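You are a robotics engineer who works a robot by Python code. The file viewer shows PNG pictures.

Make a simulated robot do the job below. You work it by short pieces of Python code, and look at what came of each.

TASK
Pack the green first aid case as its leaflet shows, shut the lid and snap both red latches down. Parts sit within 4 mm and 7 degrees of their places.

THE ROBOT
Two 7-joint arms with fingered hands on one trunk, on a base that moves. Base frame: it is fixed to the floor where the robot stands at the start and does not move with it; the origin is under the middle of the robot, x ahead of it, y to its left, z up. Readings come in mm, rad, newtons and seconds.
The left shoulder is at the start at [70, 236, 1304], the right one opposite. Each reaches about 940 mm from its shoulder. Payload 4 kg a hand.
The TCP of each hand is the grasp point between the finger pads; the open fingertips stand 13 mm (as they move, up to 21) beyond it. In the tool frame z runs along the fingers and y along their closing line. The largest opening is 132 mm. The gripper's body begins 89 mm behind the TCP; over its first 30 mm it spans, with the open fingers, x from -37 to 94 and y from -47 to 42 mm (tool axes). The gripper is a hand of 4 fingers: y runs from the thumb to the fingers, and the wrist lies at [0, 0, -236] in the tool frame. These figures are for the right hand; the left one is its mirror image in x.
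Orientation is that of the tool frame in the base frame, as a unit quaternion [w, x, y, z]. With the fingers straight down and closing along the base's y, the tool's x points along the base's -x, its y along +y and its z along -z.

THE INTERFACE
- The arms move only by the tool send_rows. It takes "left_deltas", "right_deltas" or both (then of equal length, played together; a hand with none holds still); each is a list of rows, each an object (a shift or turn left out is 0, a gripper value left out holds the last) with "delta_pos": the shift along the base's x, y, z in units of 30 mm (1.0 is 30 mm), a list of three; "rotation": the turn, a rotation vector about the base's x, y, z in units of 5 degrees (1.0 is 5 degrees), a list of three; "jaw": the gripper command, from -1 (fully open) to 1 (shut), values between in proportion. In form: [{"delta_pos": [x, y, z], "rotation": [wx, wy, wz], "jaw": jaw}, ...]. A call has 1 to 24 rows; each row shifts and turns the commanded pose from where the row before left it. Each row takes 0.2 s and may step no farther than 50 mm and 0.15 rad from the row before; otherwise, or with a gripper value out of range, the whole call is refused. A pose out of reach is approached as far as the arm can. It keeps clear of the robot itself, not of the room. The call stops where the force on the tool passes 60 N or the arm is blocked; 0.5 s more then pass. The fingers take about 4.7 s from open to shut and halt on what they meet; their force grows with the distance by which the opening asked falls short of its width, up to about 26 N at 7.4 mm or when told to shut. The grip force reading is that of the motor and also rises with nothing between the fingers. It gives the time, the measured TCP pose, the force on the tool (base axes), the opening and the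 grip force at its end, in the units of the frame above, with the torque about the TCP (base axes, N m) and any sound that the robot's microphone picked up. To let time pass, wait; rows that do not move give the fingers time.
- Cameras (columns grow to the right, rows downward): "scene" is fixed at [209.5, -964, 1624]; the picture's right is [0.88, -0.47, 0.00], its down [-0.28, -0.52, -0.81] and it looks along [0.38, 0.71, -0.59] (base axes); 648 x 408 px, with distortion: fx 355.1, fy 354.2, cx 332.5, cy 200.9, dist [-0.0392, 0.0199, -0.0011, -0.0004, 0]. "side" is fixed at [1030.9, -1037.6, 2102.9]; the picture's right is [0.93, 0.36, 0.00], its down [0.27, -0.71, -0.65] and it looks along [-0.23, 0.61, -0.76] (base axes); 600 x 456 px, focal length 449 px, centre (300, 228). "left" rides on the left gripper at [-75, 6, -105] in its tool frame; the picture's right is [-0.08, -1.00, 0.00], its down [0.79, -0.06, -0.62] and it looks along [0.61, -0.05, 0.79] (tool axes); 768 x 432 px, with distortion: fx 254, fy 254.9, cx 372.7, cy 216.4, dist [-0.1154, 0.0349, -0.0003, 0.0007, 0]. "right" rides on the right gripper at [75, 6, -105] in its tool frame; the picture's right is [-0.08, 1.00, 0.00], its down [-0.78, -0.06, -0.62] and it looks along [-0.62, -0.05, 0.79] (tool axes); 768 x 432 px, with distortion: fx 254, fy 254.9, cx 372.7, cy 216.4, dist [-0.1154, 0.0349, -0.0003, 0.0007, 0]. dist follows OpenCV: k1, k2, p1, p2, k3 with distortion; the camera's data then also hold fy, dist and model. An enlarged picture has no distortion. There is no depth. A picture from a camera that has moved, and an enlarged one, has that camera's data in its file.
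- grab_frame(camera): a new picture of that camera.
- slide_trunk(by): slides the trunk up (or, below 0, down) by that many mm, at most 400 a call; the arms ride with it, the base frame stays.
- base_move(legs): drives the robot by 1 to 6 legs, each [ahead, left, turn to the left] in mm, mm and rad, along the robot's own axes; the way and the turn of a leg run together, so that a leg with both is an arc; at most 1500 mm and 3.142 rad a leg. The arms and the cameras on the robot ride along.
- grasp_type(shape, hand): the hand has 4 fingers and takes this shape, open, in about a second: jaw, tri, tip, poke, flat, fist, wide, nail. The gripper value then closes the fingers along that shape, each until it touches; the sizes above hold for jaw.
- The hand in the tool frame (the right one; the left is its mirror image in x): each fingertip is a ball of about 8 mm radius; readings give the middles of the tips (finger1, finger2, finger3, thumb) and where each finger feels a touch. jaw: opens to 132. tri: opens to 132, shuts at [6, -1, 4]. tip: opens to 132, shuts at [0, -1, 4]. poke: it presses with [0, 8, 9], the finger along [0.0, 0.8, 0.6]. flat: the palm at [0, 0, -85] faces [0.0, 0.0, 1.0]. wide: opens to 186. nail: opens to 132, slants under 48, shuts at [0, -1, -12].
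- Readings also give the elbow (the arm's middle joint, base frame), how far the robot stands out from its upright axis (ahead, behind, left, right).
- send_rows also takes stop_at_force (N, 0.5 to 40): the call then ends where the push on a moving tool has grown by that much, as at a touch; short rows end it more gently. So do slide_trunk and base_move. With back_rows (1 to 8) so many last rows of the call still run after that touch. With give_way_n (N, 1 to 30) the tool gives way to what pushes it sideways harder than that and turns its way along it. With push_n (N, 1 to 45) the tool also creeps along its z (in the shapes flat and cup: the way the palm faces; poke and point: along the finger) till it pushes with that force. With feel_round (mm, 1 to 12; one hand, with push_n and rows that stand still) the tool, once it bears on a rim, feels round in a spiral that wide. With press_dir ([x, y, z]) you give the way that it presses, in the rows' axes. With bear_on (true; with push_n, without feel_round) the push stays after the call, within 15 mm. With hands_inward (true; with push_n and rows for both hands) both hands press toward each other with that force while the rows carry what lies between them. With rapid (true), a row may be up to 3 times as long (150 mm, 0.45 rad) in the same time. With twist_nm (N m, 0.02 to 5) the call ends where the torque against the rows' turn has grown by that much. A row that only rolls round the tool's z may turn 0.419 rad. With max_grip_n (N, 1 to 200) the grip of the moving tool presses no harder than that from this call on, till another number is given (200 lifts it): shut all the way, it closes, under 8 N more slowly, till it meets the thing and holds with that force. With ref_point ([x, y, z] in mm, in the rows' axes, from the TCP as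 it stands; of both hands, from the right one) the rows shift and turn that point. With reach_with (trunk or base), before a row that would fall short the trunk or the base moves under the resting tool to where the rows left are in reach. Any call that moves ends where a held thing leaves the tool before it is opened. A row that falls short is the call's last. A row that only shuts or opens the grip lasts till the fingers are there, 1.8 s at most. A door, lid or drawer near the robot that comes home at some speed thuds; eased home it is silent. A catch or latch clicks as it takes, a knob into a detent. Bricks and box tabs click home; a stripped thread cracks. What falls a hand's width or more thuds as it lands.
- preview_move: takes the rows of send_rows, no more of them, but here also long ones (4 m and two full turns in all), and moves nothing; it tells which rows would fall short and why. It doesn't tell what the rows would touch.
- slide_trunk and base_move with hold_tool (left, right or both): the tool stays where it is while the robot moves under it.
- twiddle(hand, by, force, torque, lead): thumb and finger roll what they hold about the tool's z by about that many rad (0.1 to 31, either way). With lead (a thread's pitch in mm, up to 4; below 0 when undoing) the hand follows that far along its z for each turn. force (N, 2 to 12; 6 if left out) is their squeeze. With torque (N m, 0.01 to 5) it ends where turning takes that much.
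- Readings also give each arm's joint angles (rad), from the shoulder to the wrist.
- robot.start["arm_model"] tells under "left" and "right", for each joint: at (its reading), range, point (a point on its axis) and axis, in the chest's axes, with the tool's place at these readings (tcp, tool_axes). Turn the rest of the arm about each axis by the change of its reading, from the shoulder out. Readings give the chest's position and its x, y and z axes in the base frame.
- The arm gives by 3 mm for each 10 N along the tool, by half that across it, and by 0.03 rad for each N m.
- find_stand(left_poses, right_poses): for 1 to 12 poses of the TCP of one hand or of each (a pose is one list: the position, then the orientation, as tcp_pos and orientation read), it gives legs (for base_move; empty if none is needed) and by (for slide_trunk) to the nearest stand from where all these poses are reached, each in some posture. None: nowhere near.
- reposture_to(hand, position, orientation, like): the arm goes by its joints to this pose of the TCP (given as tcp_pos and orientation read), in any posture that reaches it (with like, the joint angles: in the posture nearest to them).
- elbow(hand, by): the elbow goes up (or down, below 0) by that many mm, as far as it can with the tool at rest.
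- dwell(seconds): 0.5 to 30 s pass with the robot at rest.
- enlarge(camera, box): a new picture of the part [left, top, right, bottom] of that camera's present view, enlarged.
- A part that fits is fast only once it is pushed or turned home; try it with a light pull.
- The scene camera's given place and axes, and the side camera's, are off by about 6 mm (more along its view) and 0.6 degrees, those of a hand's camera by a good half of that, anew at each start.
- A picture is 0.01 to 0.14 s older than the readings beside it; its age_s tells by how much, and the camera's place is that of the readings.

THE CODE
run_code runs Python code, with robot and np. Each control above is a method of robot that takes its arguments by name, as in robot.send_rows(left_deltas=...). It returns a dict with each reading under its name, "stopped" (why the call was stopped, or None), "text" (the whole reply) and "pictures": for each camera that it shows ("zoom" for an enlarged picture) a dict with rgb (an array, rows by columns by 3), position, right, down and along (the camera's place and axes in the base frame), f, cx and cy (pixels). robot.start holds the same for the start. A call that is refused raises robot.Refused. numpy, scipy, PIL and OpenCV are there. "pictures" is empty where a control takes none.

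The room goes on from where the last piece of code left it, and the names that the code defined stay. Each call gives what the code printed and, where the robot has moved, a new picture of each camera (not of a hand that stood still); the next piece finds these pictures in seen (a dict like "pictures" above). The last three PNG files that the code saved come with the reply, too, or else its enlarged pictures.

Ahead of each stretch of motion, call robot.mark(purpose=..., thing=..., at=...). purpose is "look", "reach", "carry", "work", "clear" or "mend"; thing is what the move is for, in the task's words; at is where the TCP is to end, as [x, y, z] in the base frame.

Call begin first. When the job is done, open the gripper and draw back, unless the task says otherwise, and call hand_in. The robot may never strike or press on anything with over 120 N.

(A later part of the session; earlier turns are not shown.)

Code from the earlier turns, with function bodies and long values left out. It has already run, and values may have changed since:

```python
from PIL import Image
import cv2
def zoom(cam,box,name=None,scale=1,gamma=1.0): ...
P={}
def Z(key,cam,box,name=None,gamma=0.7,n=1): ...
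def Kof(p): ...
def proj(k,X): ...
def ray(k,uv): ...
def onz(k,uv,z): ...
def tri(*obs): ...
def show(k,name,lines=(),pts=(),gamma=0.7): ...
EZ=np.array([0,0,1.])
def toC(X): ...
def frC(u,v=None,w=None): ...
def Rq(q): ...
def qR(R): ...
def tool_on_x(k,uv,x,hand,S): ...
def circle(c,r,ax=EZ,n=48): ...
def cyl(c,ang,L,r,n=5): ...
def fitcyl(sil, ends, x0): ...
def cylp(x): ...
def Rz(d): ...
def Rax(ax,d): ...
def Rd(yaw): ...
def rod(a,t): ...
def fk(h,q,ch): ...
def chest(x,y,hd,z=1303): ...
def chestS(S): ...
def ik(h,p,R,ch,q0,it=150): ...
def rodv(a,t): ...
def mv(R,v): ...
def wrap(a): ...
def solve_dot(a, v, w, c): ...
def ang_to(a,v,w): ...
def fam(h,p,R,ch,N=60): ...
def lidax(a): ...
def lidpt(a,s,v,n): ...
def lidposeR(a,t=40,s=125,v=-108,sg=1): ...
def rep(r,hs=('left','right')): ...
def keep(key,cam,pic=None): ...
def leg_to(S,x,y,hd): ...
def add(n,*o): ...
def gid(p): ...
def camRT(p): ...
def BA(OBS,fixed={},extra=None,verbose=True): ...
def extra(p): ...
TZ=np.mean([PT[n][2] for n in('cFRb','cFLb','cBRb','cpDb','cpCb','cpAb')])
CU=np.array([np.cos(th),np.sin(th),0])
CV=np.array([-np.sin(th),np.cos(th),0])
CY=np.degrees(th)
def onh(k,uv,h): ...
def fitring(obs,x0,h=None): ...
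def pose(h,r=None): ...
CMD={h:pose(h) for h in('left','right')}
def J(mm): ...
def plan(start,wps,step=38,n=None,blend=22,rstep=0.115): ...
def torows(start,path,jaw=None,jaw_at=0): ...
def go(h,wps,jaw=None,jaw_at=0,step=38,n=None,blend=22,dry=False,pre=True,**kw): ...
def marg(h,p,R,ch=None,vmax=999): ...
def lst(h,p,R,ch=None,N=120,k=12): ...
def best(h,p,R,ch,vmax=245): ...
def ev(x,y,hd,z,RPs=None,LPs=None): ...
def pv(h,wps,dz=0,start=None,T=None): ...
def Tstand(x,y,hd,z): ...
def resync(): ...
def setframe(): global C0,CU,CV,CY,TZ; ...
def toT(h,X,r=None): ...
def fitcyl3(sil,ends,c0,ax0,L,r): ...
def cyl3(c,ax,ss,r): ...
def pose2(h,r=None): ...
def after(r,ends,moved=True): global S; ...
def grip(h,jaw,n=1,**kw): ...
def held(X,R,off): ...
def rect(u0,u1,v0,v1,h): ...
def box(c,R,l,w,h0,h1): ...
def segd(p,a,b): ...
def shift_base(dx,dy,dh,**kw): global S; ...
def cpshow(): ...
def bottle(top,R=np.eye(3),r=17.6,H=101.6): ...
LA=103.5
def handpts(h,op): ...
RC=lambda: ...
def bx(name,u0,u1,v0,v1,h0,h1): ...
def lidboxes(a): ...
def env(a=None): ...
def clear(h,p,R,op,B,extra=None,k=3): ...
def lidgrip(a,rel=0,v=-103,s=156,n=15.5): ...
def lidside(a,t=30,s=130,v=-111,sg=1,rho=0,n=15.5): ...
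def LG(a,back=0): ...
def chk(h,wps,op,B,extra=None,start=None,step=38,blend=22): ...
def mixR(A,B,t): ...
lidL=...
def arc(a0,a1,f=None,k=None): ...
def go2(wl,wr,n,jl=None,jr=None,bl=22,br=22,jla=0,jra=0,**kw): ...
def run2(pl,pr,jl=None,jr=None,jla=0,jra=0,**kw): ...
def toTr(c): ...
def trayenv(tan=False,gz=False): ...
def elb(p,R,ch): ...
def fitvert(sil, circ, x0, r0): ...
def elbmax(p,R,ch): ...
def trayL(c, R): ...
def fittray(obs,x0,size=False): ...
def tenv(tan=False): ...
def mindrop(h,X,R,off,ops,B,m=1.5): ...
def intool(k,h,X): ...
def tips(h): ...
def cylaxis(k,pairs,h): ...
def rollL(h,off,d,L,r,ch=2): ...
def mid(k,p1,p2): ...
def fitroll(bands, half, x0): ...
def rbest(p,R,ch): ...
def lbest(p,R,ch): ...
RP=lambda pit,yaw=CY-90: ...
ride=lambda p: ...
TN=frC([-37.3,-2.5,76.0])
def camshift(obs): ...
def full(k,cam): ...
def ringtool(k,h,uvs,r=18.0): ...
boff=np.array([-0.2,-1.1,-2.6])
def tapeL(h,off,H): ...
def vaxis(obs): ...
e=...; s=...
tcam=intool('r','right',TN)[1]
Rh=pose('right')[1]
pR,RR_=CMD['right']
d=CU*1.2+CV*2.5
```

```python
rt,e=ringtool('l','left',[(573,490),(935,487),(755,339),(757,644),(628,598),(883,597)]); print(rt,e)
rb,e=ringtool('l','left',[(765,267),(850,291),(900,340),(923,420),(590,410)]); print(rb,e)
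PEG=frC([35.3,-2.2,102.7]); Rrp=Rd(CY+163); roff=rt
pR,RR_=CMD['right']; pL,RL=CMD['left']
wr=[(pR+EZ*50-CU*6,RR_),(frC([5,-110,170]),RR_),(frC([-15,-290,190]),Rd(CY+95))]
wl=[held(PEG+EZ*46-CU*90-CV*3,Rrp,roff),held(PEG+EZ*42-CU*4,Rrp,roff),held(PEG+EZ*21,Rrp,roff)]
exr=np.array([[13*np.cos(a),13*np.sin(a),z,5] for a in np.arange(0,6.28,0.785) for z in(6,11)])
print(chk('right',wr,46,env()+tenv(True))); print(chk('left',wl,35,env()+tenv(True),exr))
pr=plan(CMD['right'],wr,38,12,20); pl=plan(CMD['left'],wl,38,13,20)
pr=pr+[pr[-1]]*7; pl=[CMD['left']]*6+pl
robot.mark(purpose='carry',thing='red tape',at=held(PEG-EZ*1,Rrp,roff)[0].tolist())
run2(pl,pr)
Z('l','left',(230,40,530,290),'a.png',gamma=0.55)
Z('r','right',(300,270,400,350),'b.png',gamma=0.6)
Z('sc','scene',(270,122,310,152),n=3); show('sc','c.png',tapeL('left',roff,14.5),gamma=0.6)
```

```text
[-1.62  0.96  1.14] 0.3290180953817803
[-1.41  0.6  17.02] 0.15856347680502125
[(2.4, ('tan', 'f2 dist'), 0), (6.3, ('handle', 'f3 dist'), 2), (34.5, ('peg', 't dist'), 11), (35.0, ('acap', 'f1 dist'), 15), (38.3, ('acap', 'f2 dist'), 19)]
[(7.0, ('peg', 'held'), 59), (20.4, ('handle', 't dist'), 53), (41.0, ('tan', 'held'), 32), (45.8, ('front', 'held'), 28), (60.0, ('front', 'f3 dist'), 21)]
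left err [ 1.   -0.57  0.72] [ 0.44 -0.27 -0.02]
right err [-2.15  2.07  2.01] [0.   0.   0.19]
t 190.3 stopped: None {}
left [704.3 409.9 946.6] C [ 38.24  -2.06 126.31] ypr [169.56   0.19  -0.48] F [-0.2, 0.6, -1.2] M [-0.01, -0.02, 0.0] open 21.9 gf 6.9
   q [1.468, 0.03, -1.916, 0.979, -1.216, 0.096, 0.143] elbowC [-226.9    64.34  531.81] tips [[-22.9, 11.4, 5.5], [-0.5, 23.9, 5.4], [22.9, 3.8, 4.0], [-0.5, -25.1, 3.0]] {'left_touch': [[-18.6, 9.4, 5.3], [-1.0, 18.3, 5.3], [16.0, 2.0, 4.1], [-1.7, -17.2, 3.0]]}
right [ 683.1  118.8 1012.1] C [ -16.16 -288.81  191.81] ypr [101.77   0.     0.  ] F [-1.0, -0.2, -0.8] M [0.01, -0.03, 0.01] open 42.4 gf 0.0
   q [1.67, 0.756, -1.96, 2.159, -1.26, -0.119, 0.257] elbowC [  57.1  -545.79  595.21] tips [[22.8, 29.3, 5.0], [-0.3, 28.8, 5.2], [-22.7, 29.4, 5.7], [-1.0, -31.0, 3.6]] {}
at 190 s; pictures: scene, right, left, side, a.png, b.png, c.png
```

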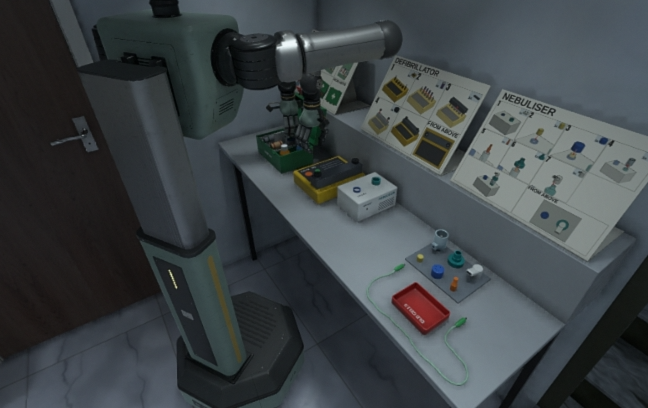

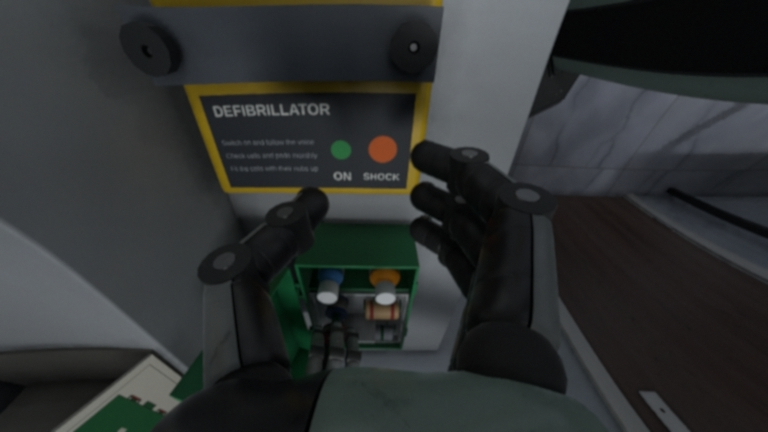

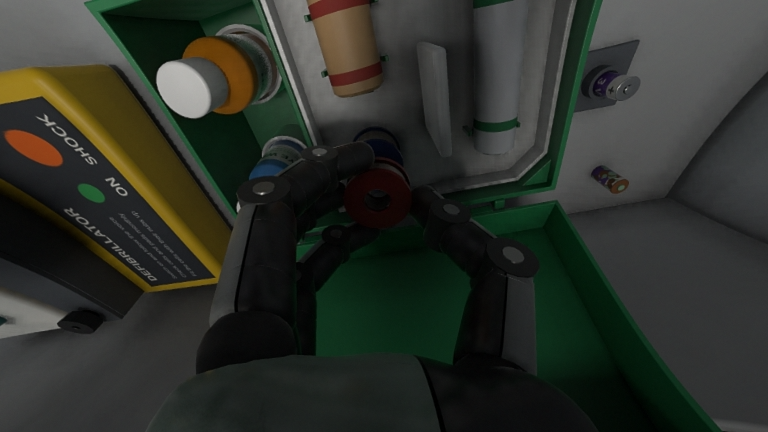

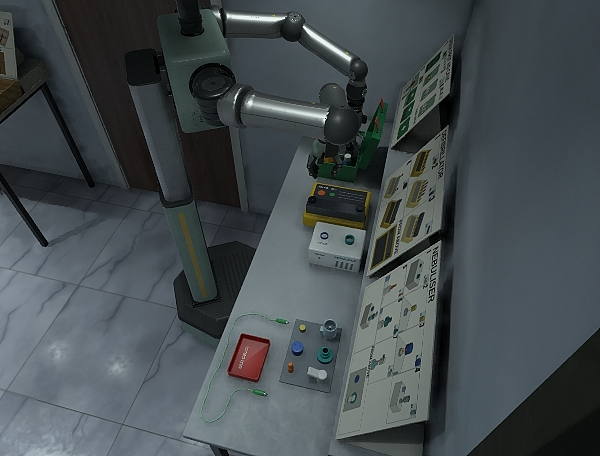

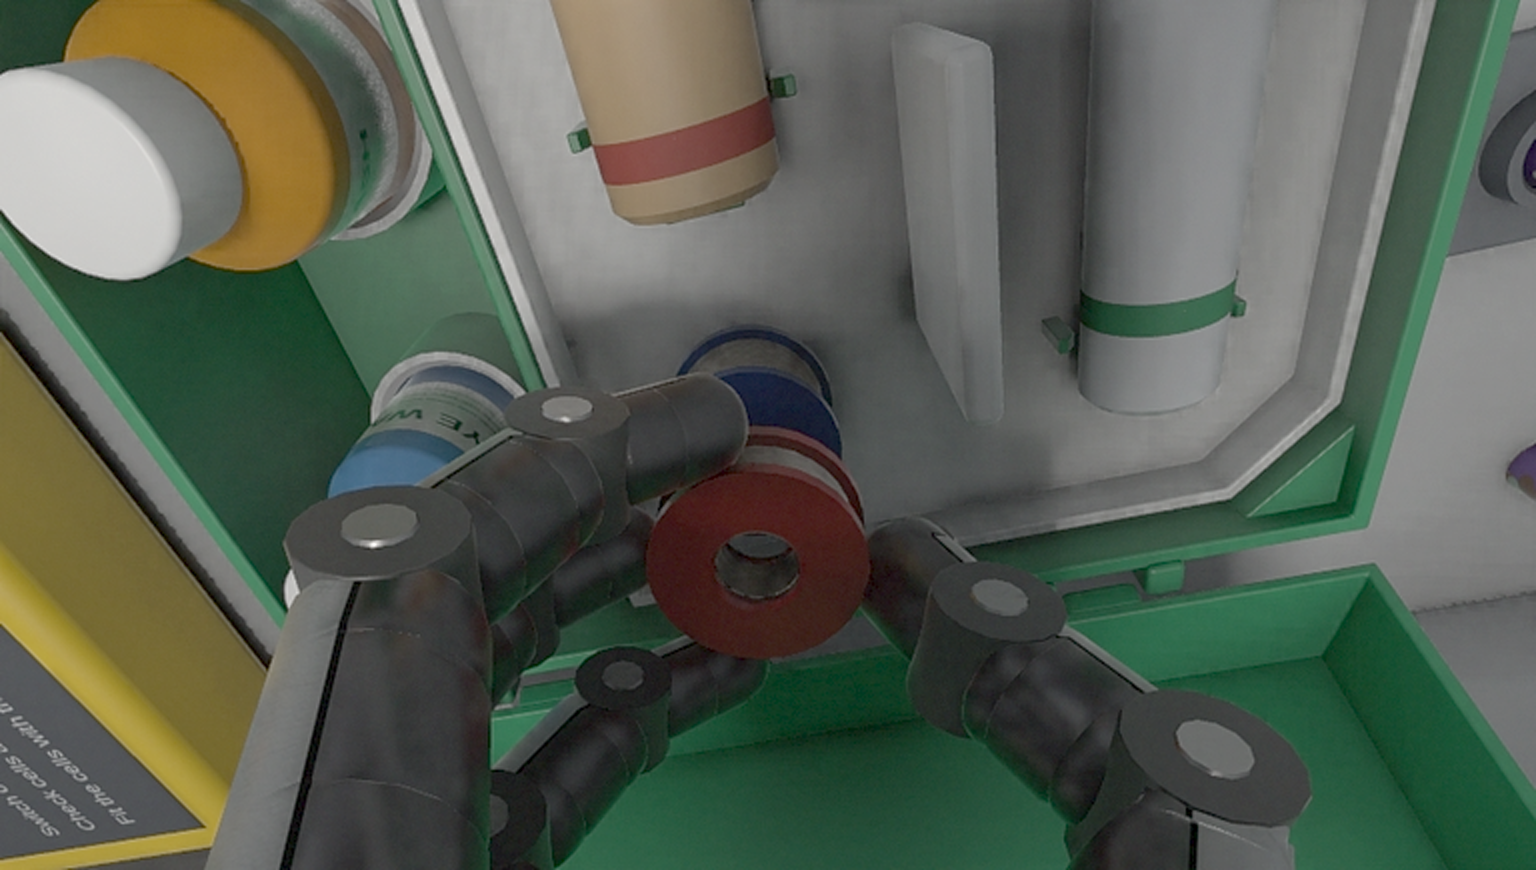

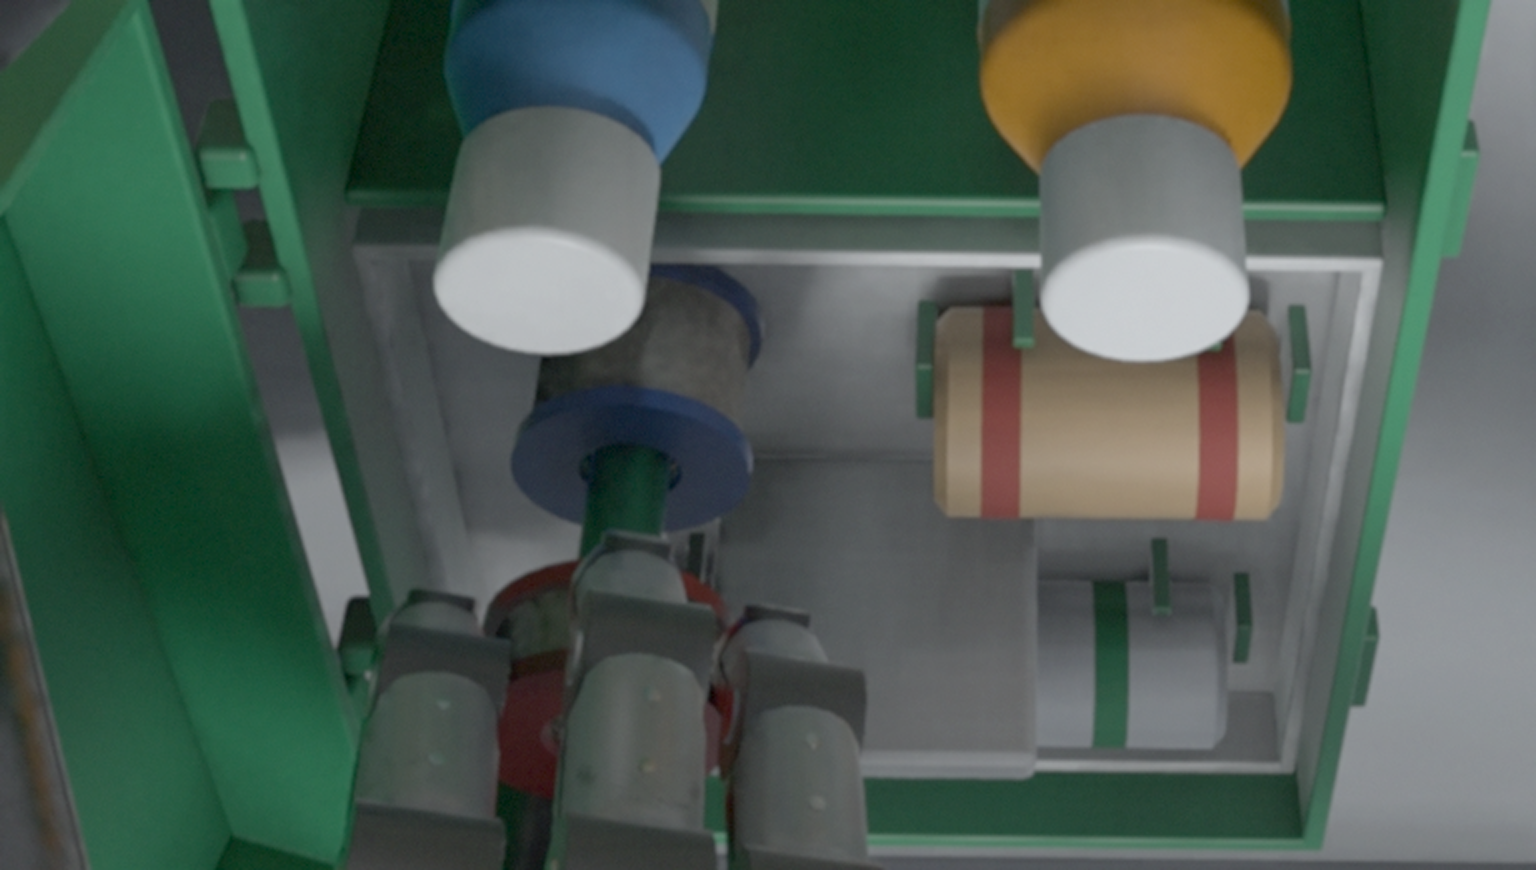

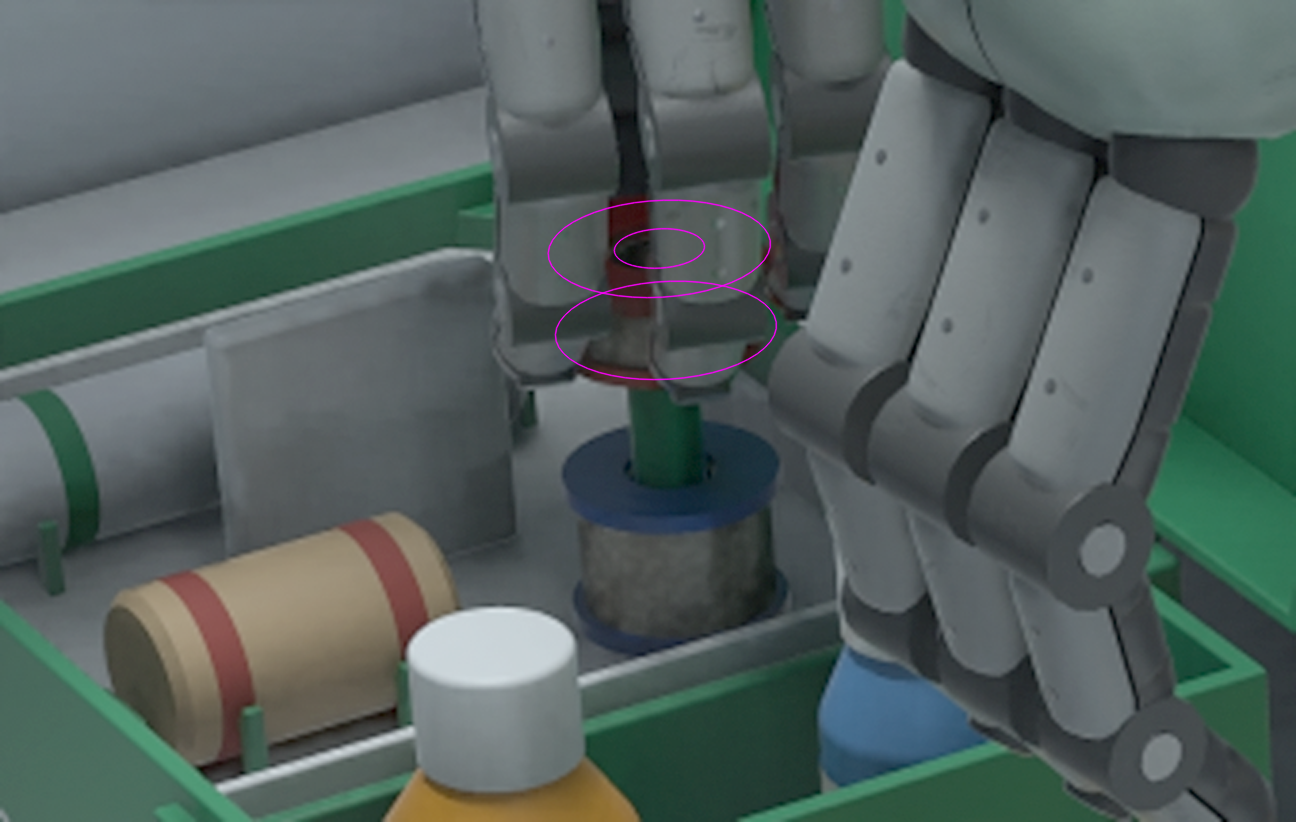

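```python
s,e=camshift([('l',(576,141),frC([-23.5,-21.0,74.2])),('l',(789,85),frC([-23.4,15.8,74.2])),('l',(1066,343),frC([31.4,60.4,72.2])),('l',(1369,525),frC([79.3,119.4,85]))])
tcam=intool('l','left',TN)[1]; Rh=pose('left')[1]; print(s,e,toC(tcam+s+Rh@roff),toC(tcam+s+Rh@rb),toC(CMD['left'][0]+Rh@roff))
print('peg',vaxis([('r',(630,455)),('r',(623,550)),('sc',(665,400)),('sc',(670,470))]))
print('tape',vaxis([('r',(606.5,630)),('sc',(665,336))]))
xb,e=fitring([('l',u) for u in [(750,326),(700,343),(680,372),(800,342),(824,370),(832,400)]],[35,-2,18],63.7); print('blue foot',xb+np.r_[s@CU,s@CV,0],e)
```

```text
[-0.45  0.79  0.73] [0.2, 0.4, 0.4, 0.1] [ 35.71  -2.41 124.38] [ 36.1   -2.01 108.51] [ 35.77  -2.53 124.05]
peg [32.39 -8.15]
tape [32.72 -9.46]
blue foot [33.59 -3.07 17.19] 0.2687068483939399
at 190 s; pictures: none, as the robot has not moved
```

```python
pL,RL=CMD['left']; d=-CU*0.7
go('left',[(pL+d-EZ*3,RL),(pL+d-EZ*22.3,RL)],n=6,blend=1,stop_at_force=3)
Z('l','left',(280,110,480,270),'a.png',gamma=0.55)
Z('r','right',(300,270,400,350),'b.png',gamma=0.6)
Z('sc','scene',(270,122,310,152),'c.png',n=3,gamma=0.6)
```

```text
left err [-0.16 -0.43  0.71] [ 0.22 -0.13 -0.12]
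t 191.9 stopped: None {}
left [702.6 409.4 924.4] C [ 36.49  -2.36 104.11] ypr [169.44   0.19  -0.48] F [1.5, 0.0, 0.2] M [-0.01, 0.02, -0.03] open 21.9 gf 6.3
   q [1.429, 0.016, -1.936, 0.937, -1.187, 0.089, 0.124] elbowC [-227.72   55.48  520.61] tips [[-22.9, 11.4, 5.5], [-0.5, 23.9, 5.4], [22.9, 3.8, 4.0], [-0.5, -25.1, 3.0]] {'left_touch': [[-16.8, 9.2, 5.3], [-1.3, 18.3, 4.7], [15.7, 1.6, 4.1], [-0.5, -17.6, 2.7]]}
at 192 s; pictures: scene, left, side, a.png, b.png, c.png
```

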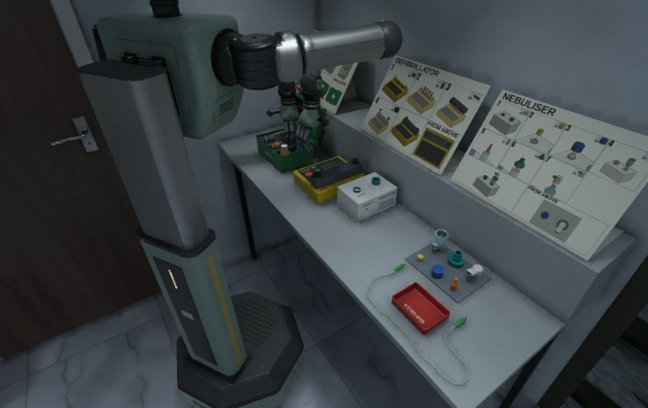

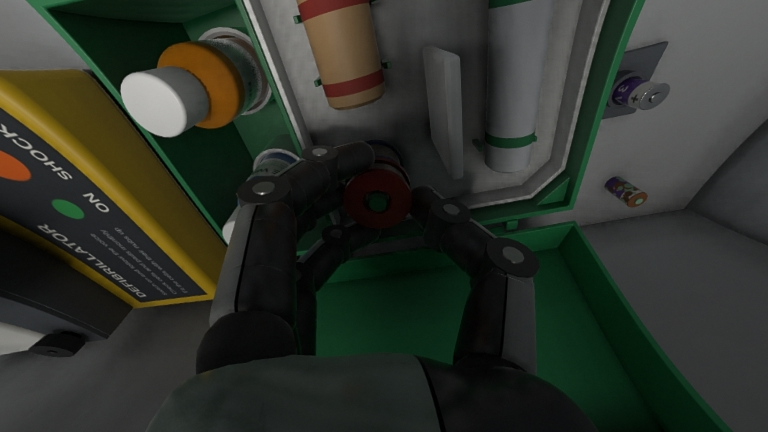

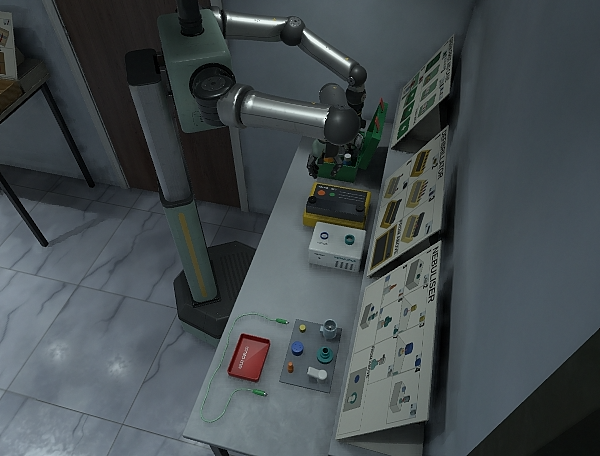

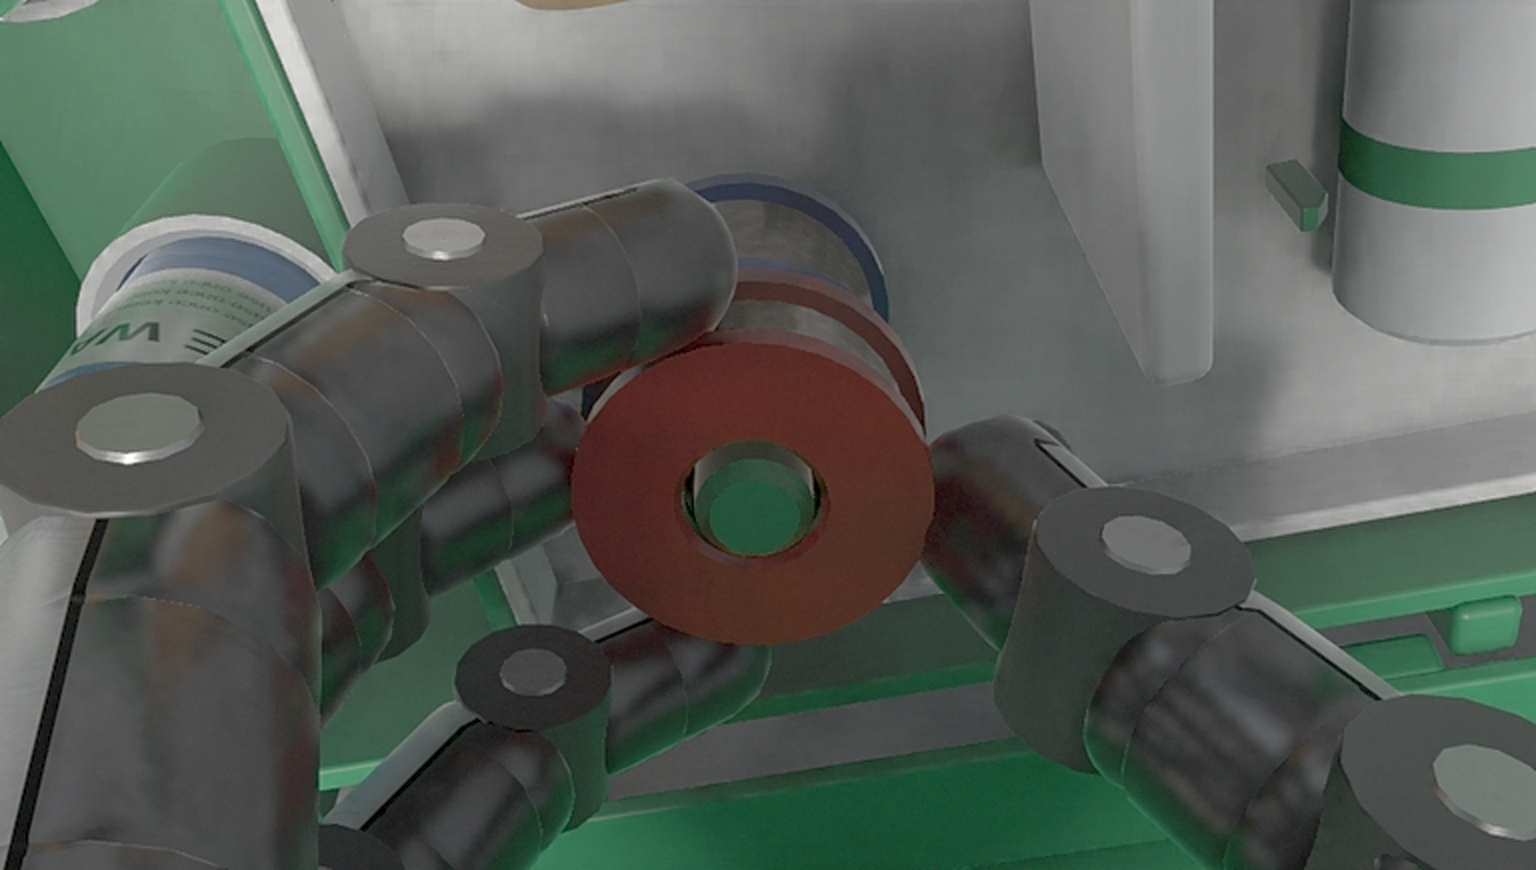

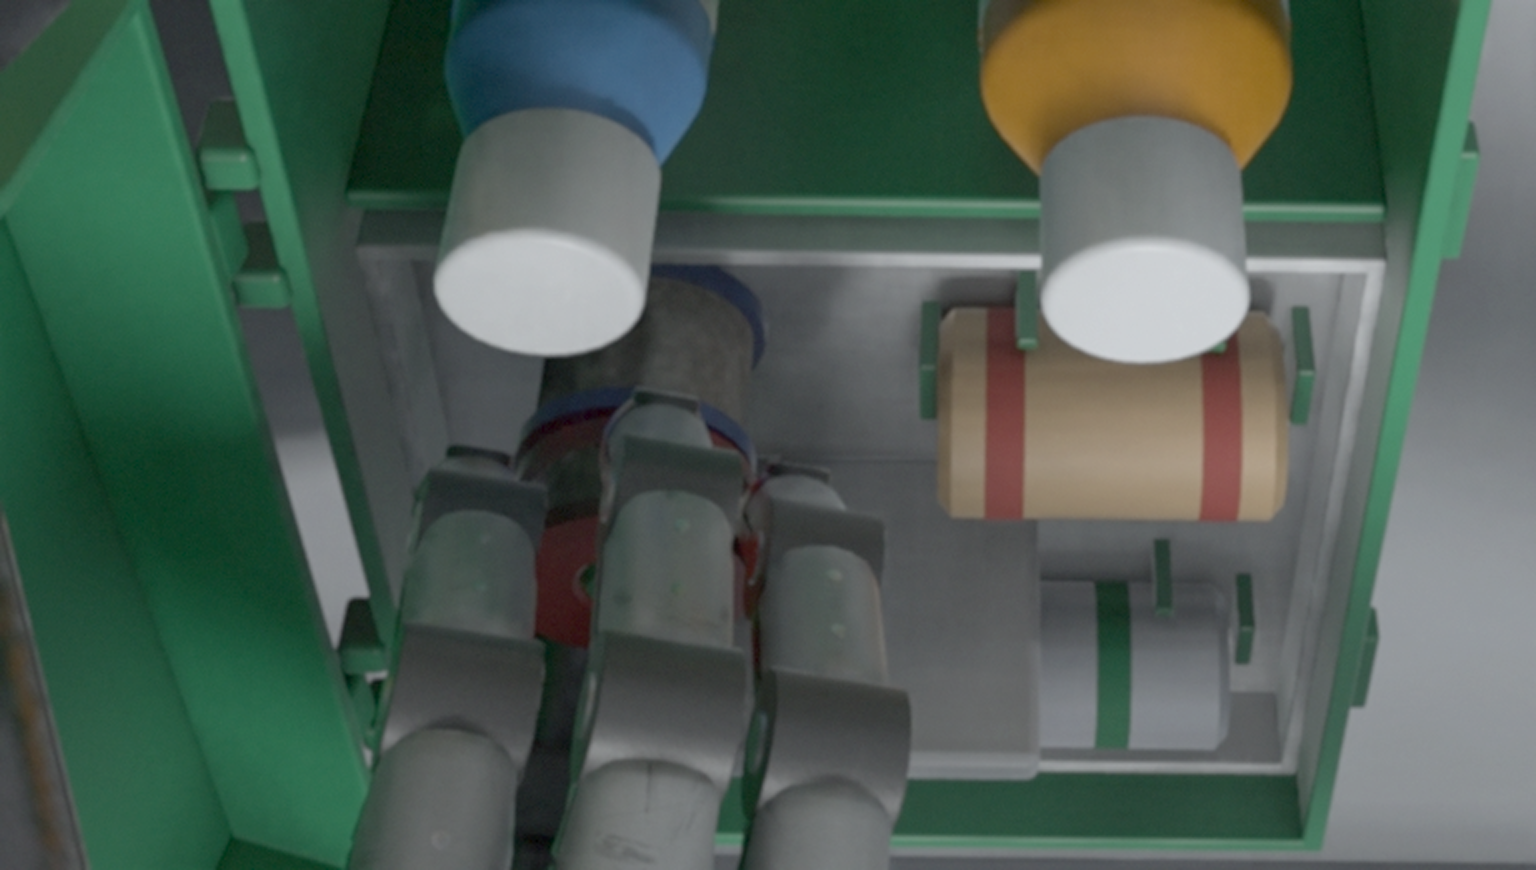

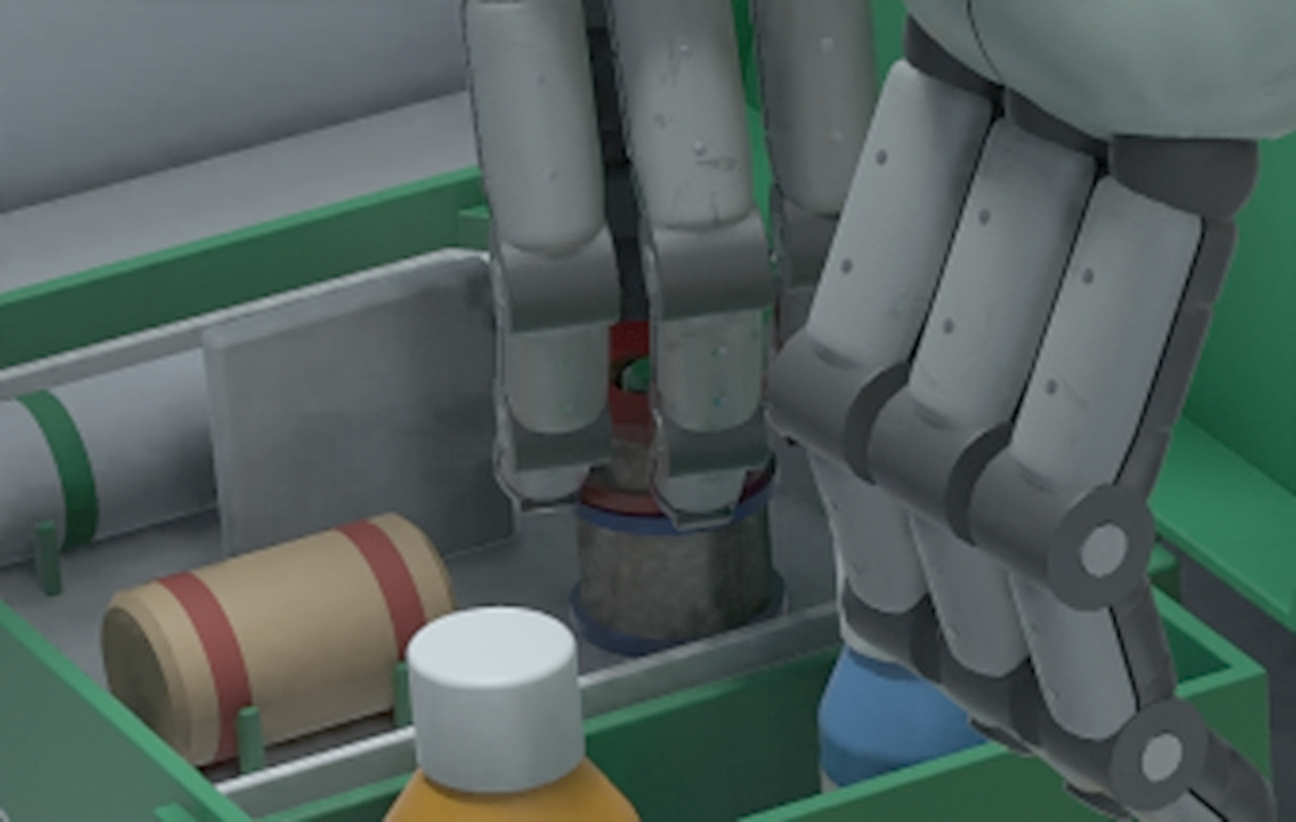

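```python
robot.mark(purpose='clear',thing='red tape',at=(CMD['left'][0]+EZ*50).tolist())
grip('left',J(41))
Z('l','left',(230,40,530,290),'a.png',gamma=0.55)
def tabL(a,s1=176,n0=2,n1=8,w=18):
    return [[lidpt(a,s,v,n) for s,v in[(163.6,-w),(s1,-w),(s1,w),(163.6,w)]] for n in(n0,n1)]
Z('sd','side',(366,94,396,124),n=4); show('sd','b.png',gamma=0.6); show('sd','c.png',lidL(LA)+tabL(LA),gamma=0.6)
```

```text
left err [-0.42 -0.04  0.36] [ 0.11 -0.07  0.05]
t 193.6 stopped: None {}
left [702.2 409.5 924.4] C [ 36.11  -2.21 104.11] ypr [169.56   0.19  -0.48] F [-0.3, 0.0, 0.2] M [0.04, -0.03, 0.0] open 41.8 gf 0.1
   q [1.429, 0.016, -1.936, 0.939, -1.187, 0.087, 0.126] elbowC [-226.89   60.11  521.41] tips [[-22.3, 28.1, 5.2], [0.0, 29.3, 5.1], [22.7, 27.6, 5.0], [-0.3, -31.0, 2.9]] {}
{'left_mean force': [0.26, 0.14, 0.0], 'right_mean force': [-0.01, -0.03, 0.08]}
at 194 s; pictures: scene, left, side, a.png, b.png, c.png
```

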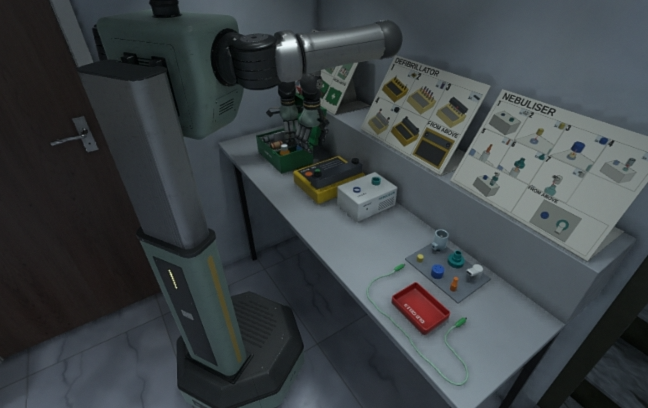

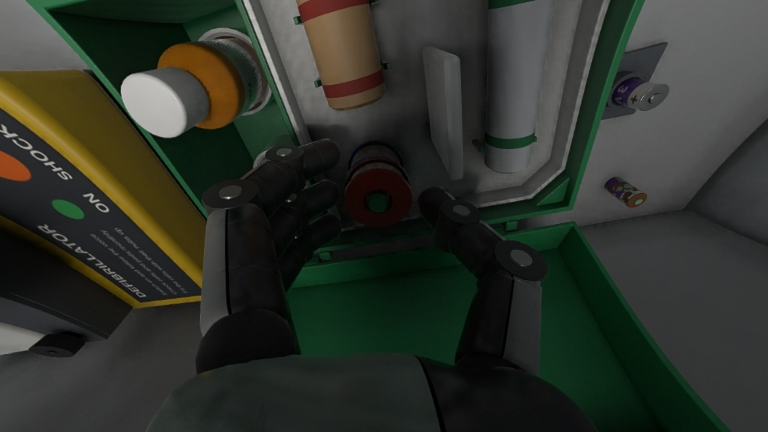

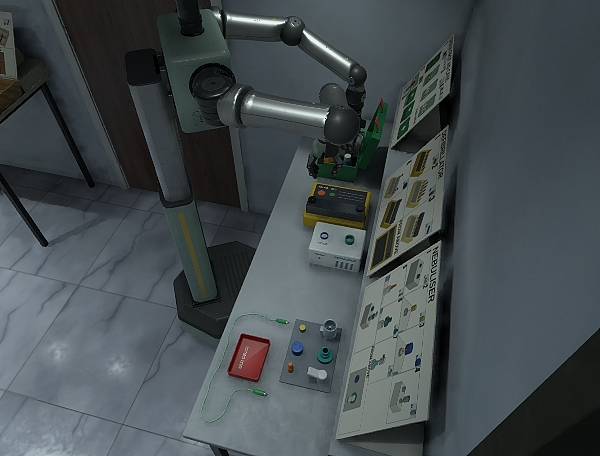

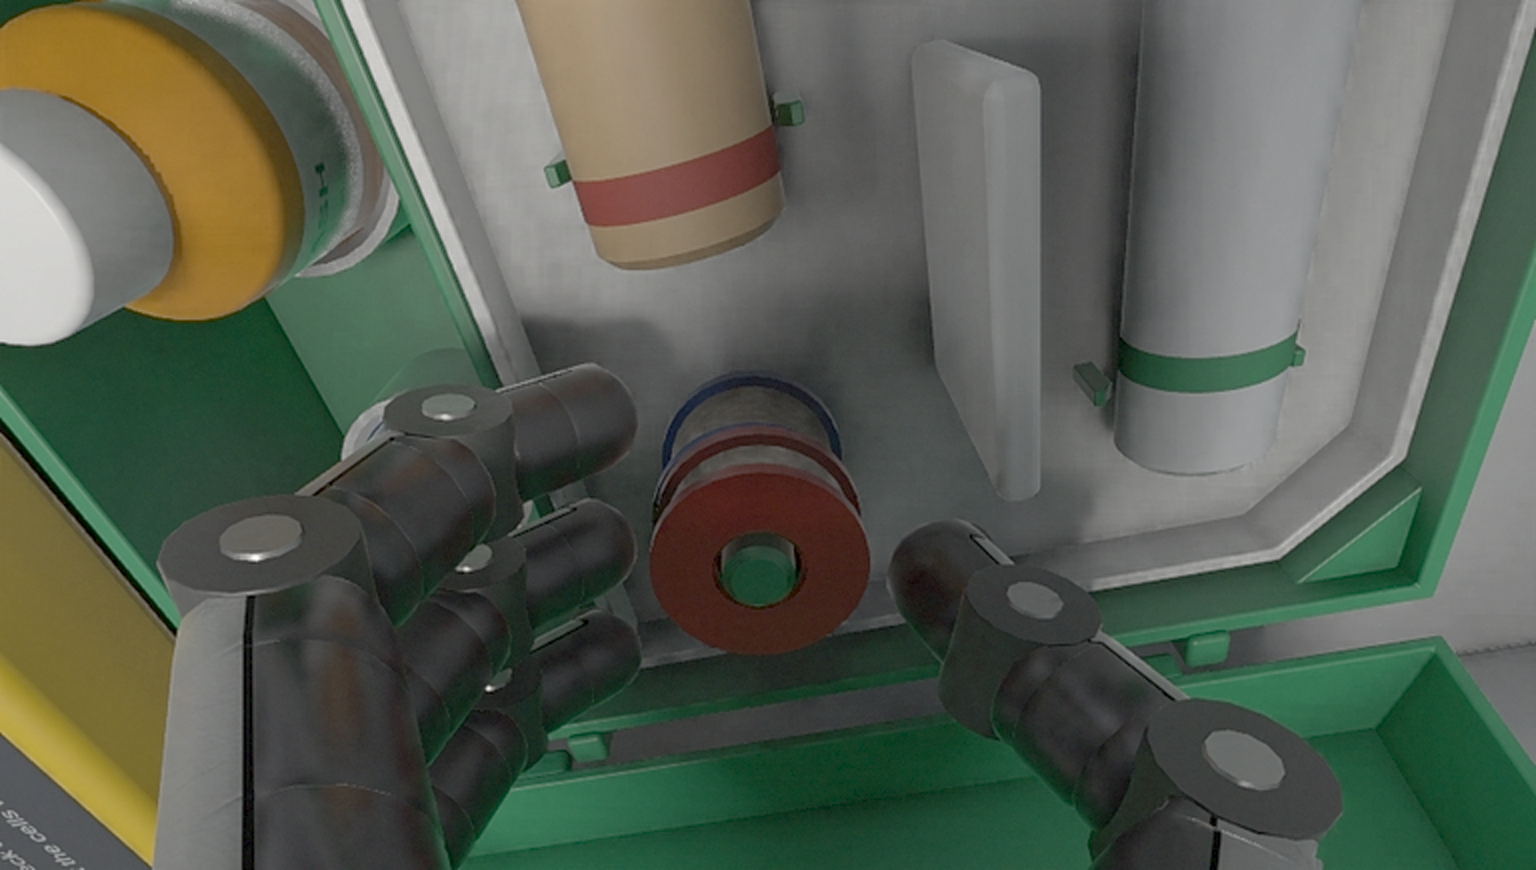

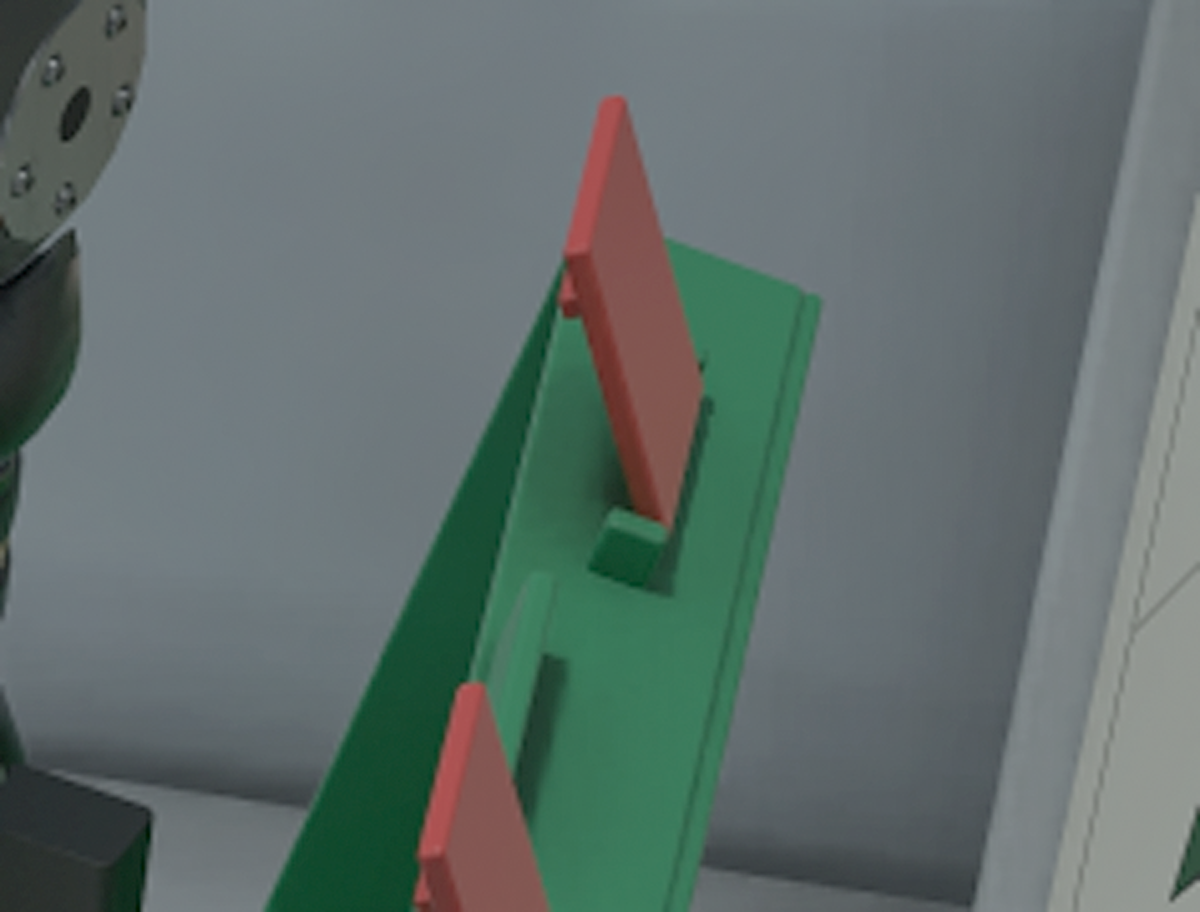

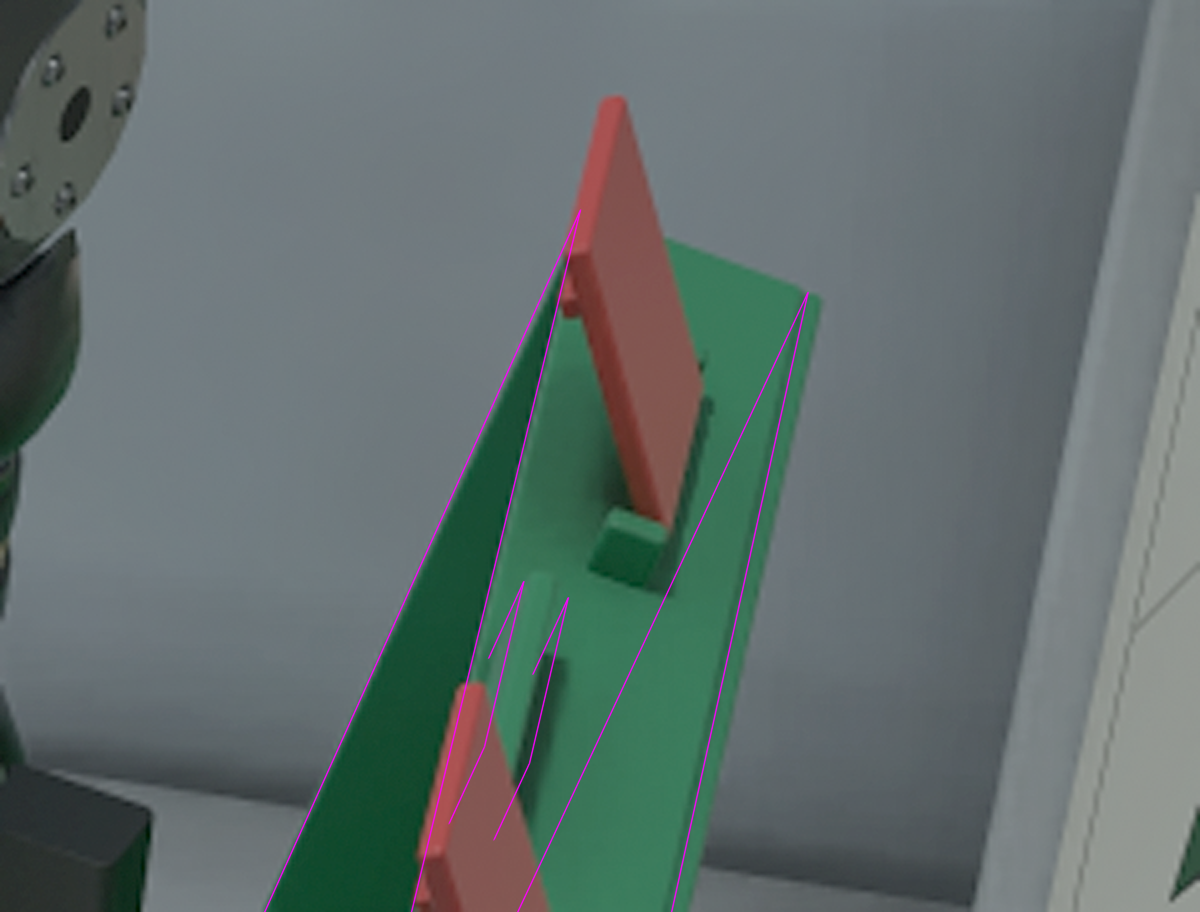

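```python
X=lidpt(LA,170,0,4)
for k,p in P.items():
    try:
        uv=proj(k,X)[0]; H,W=p['rgb'].shape[:2]; s=p.get('s',1); d=(X-np.array(p['position']))@np.array(p['along'])
        if d>0 and 0<uv[0]<W*s and 0<uv[1]<H*s: print(k,p['cam'],uv.round(),round(p['f']/d,2))
    except Exception as e: pass
```

```text
sd2 side [933.  95.] 2.37
sd3 side [999. 149.] 1.58
sc4 scene [677. 131.] 1.05
sd4 side [675. 242.] 1.25
scene0 scene [613. 199.] 0.23
side0 side [756. 234.] 0.26
left1 left [1274.  763.] 0.79
left2 left [701. 775.] 0.8
right2 right [1085.  605.] 0.78
sc7 scene [908. 126.] 0.99
r17 right [682. 516.] 1.39
l16 left [802. 701.] 1.13
t14 scene [641. 168.] 0.99
r18 right [567. 414.] 1.25
now_scene scene [613. 199.] 0.23
now_side side [756. 234.] 0.26
sd side [502. 706.] 3.96
at 194 s; pictures: none, as the robot has not moved
```

```python
def crop(k,name,X,lines=(),w=160,z=4,gamma=0.6):
    p=P[k]; s=p.get('s',1); uv=proj(k,X)[0]/s; x0=int(max(0,uv[0]-w)); y0=int(max(0,uv[1]-w*0.6))
    im=(255*(p['rgb'][y0:y0+int(1.2*w),x0:x0+2*w]/255.)**gamma).astype(np.uint8); im=cv2.resize(im,None,fx=z,fy=z,interpolation=cv2.INTER_CUBIC)
    for L in lines:
        q=(proj(k,L)/s-[x0,y0])*z-0.5; cv2.polylines(im,[np.round(q*16).astype(np.int32)],False,(255,0,255),1,cv2.LINE_AA,4)
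    Image.fromarray(im).save(name)
crop('sc7','a.png',X,lidL(LA)+tabL(LA,176,2,5.5,20),w=70,z=8)
crop('sd2','b.png',X,lidL(LA)+tabL(LA,176,2,5.5,20),w=90,z=6)
crop('left2','c.png',X,lidL(LA)+tabL(LA,176,2,5.5,20),w=90,z=6)
```

```text
at 194 s; pictures: a.png, b.png, c.png
```

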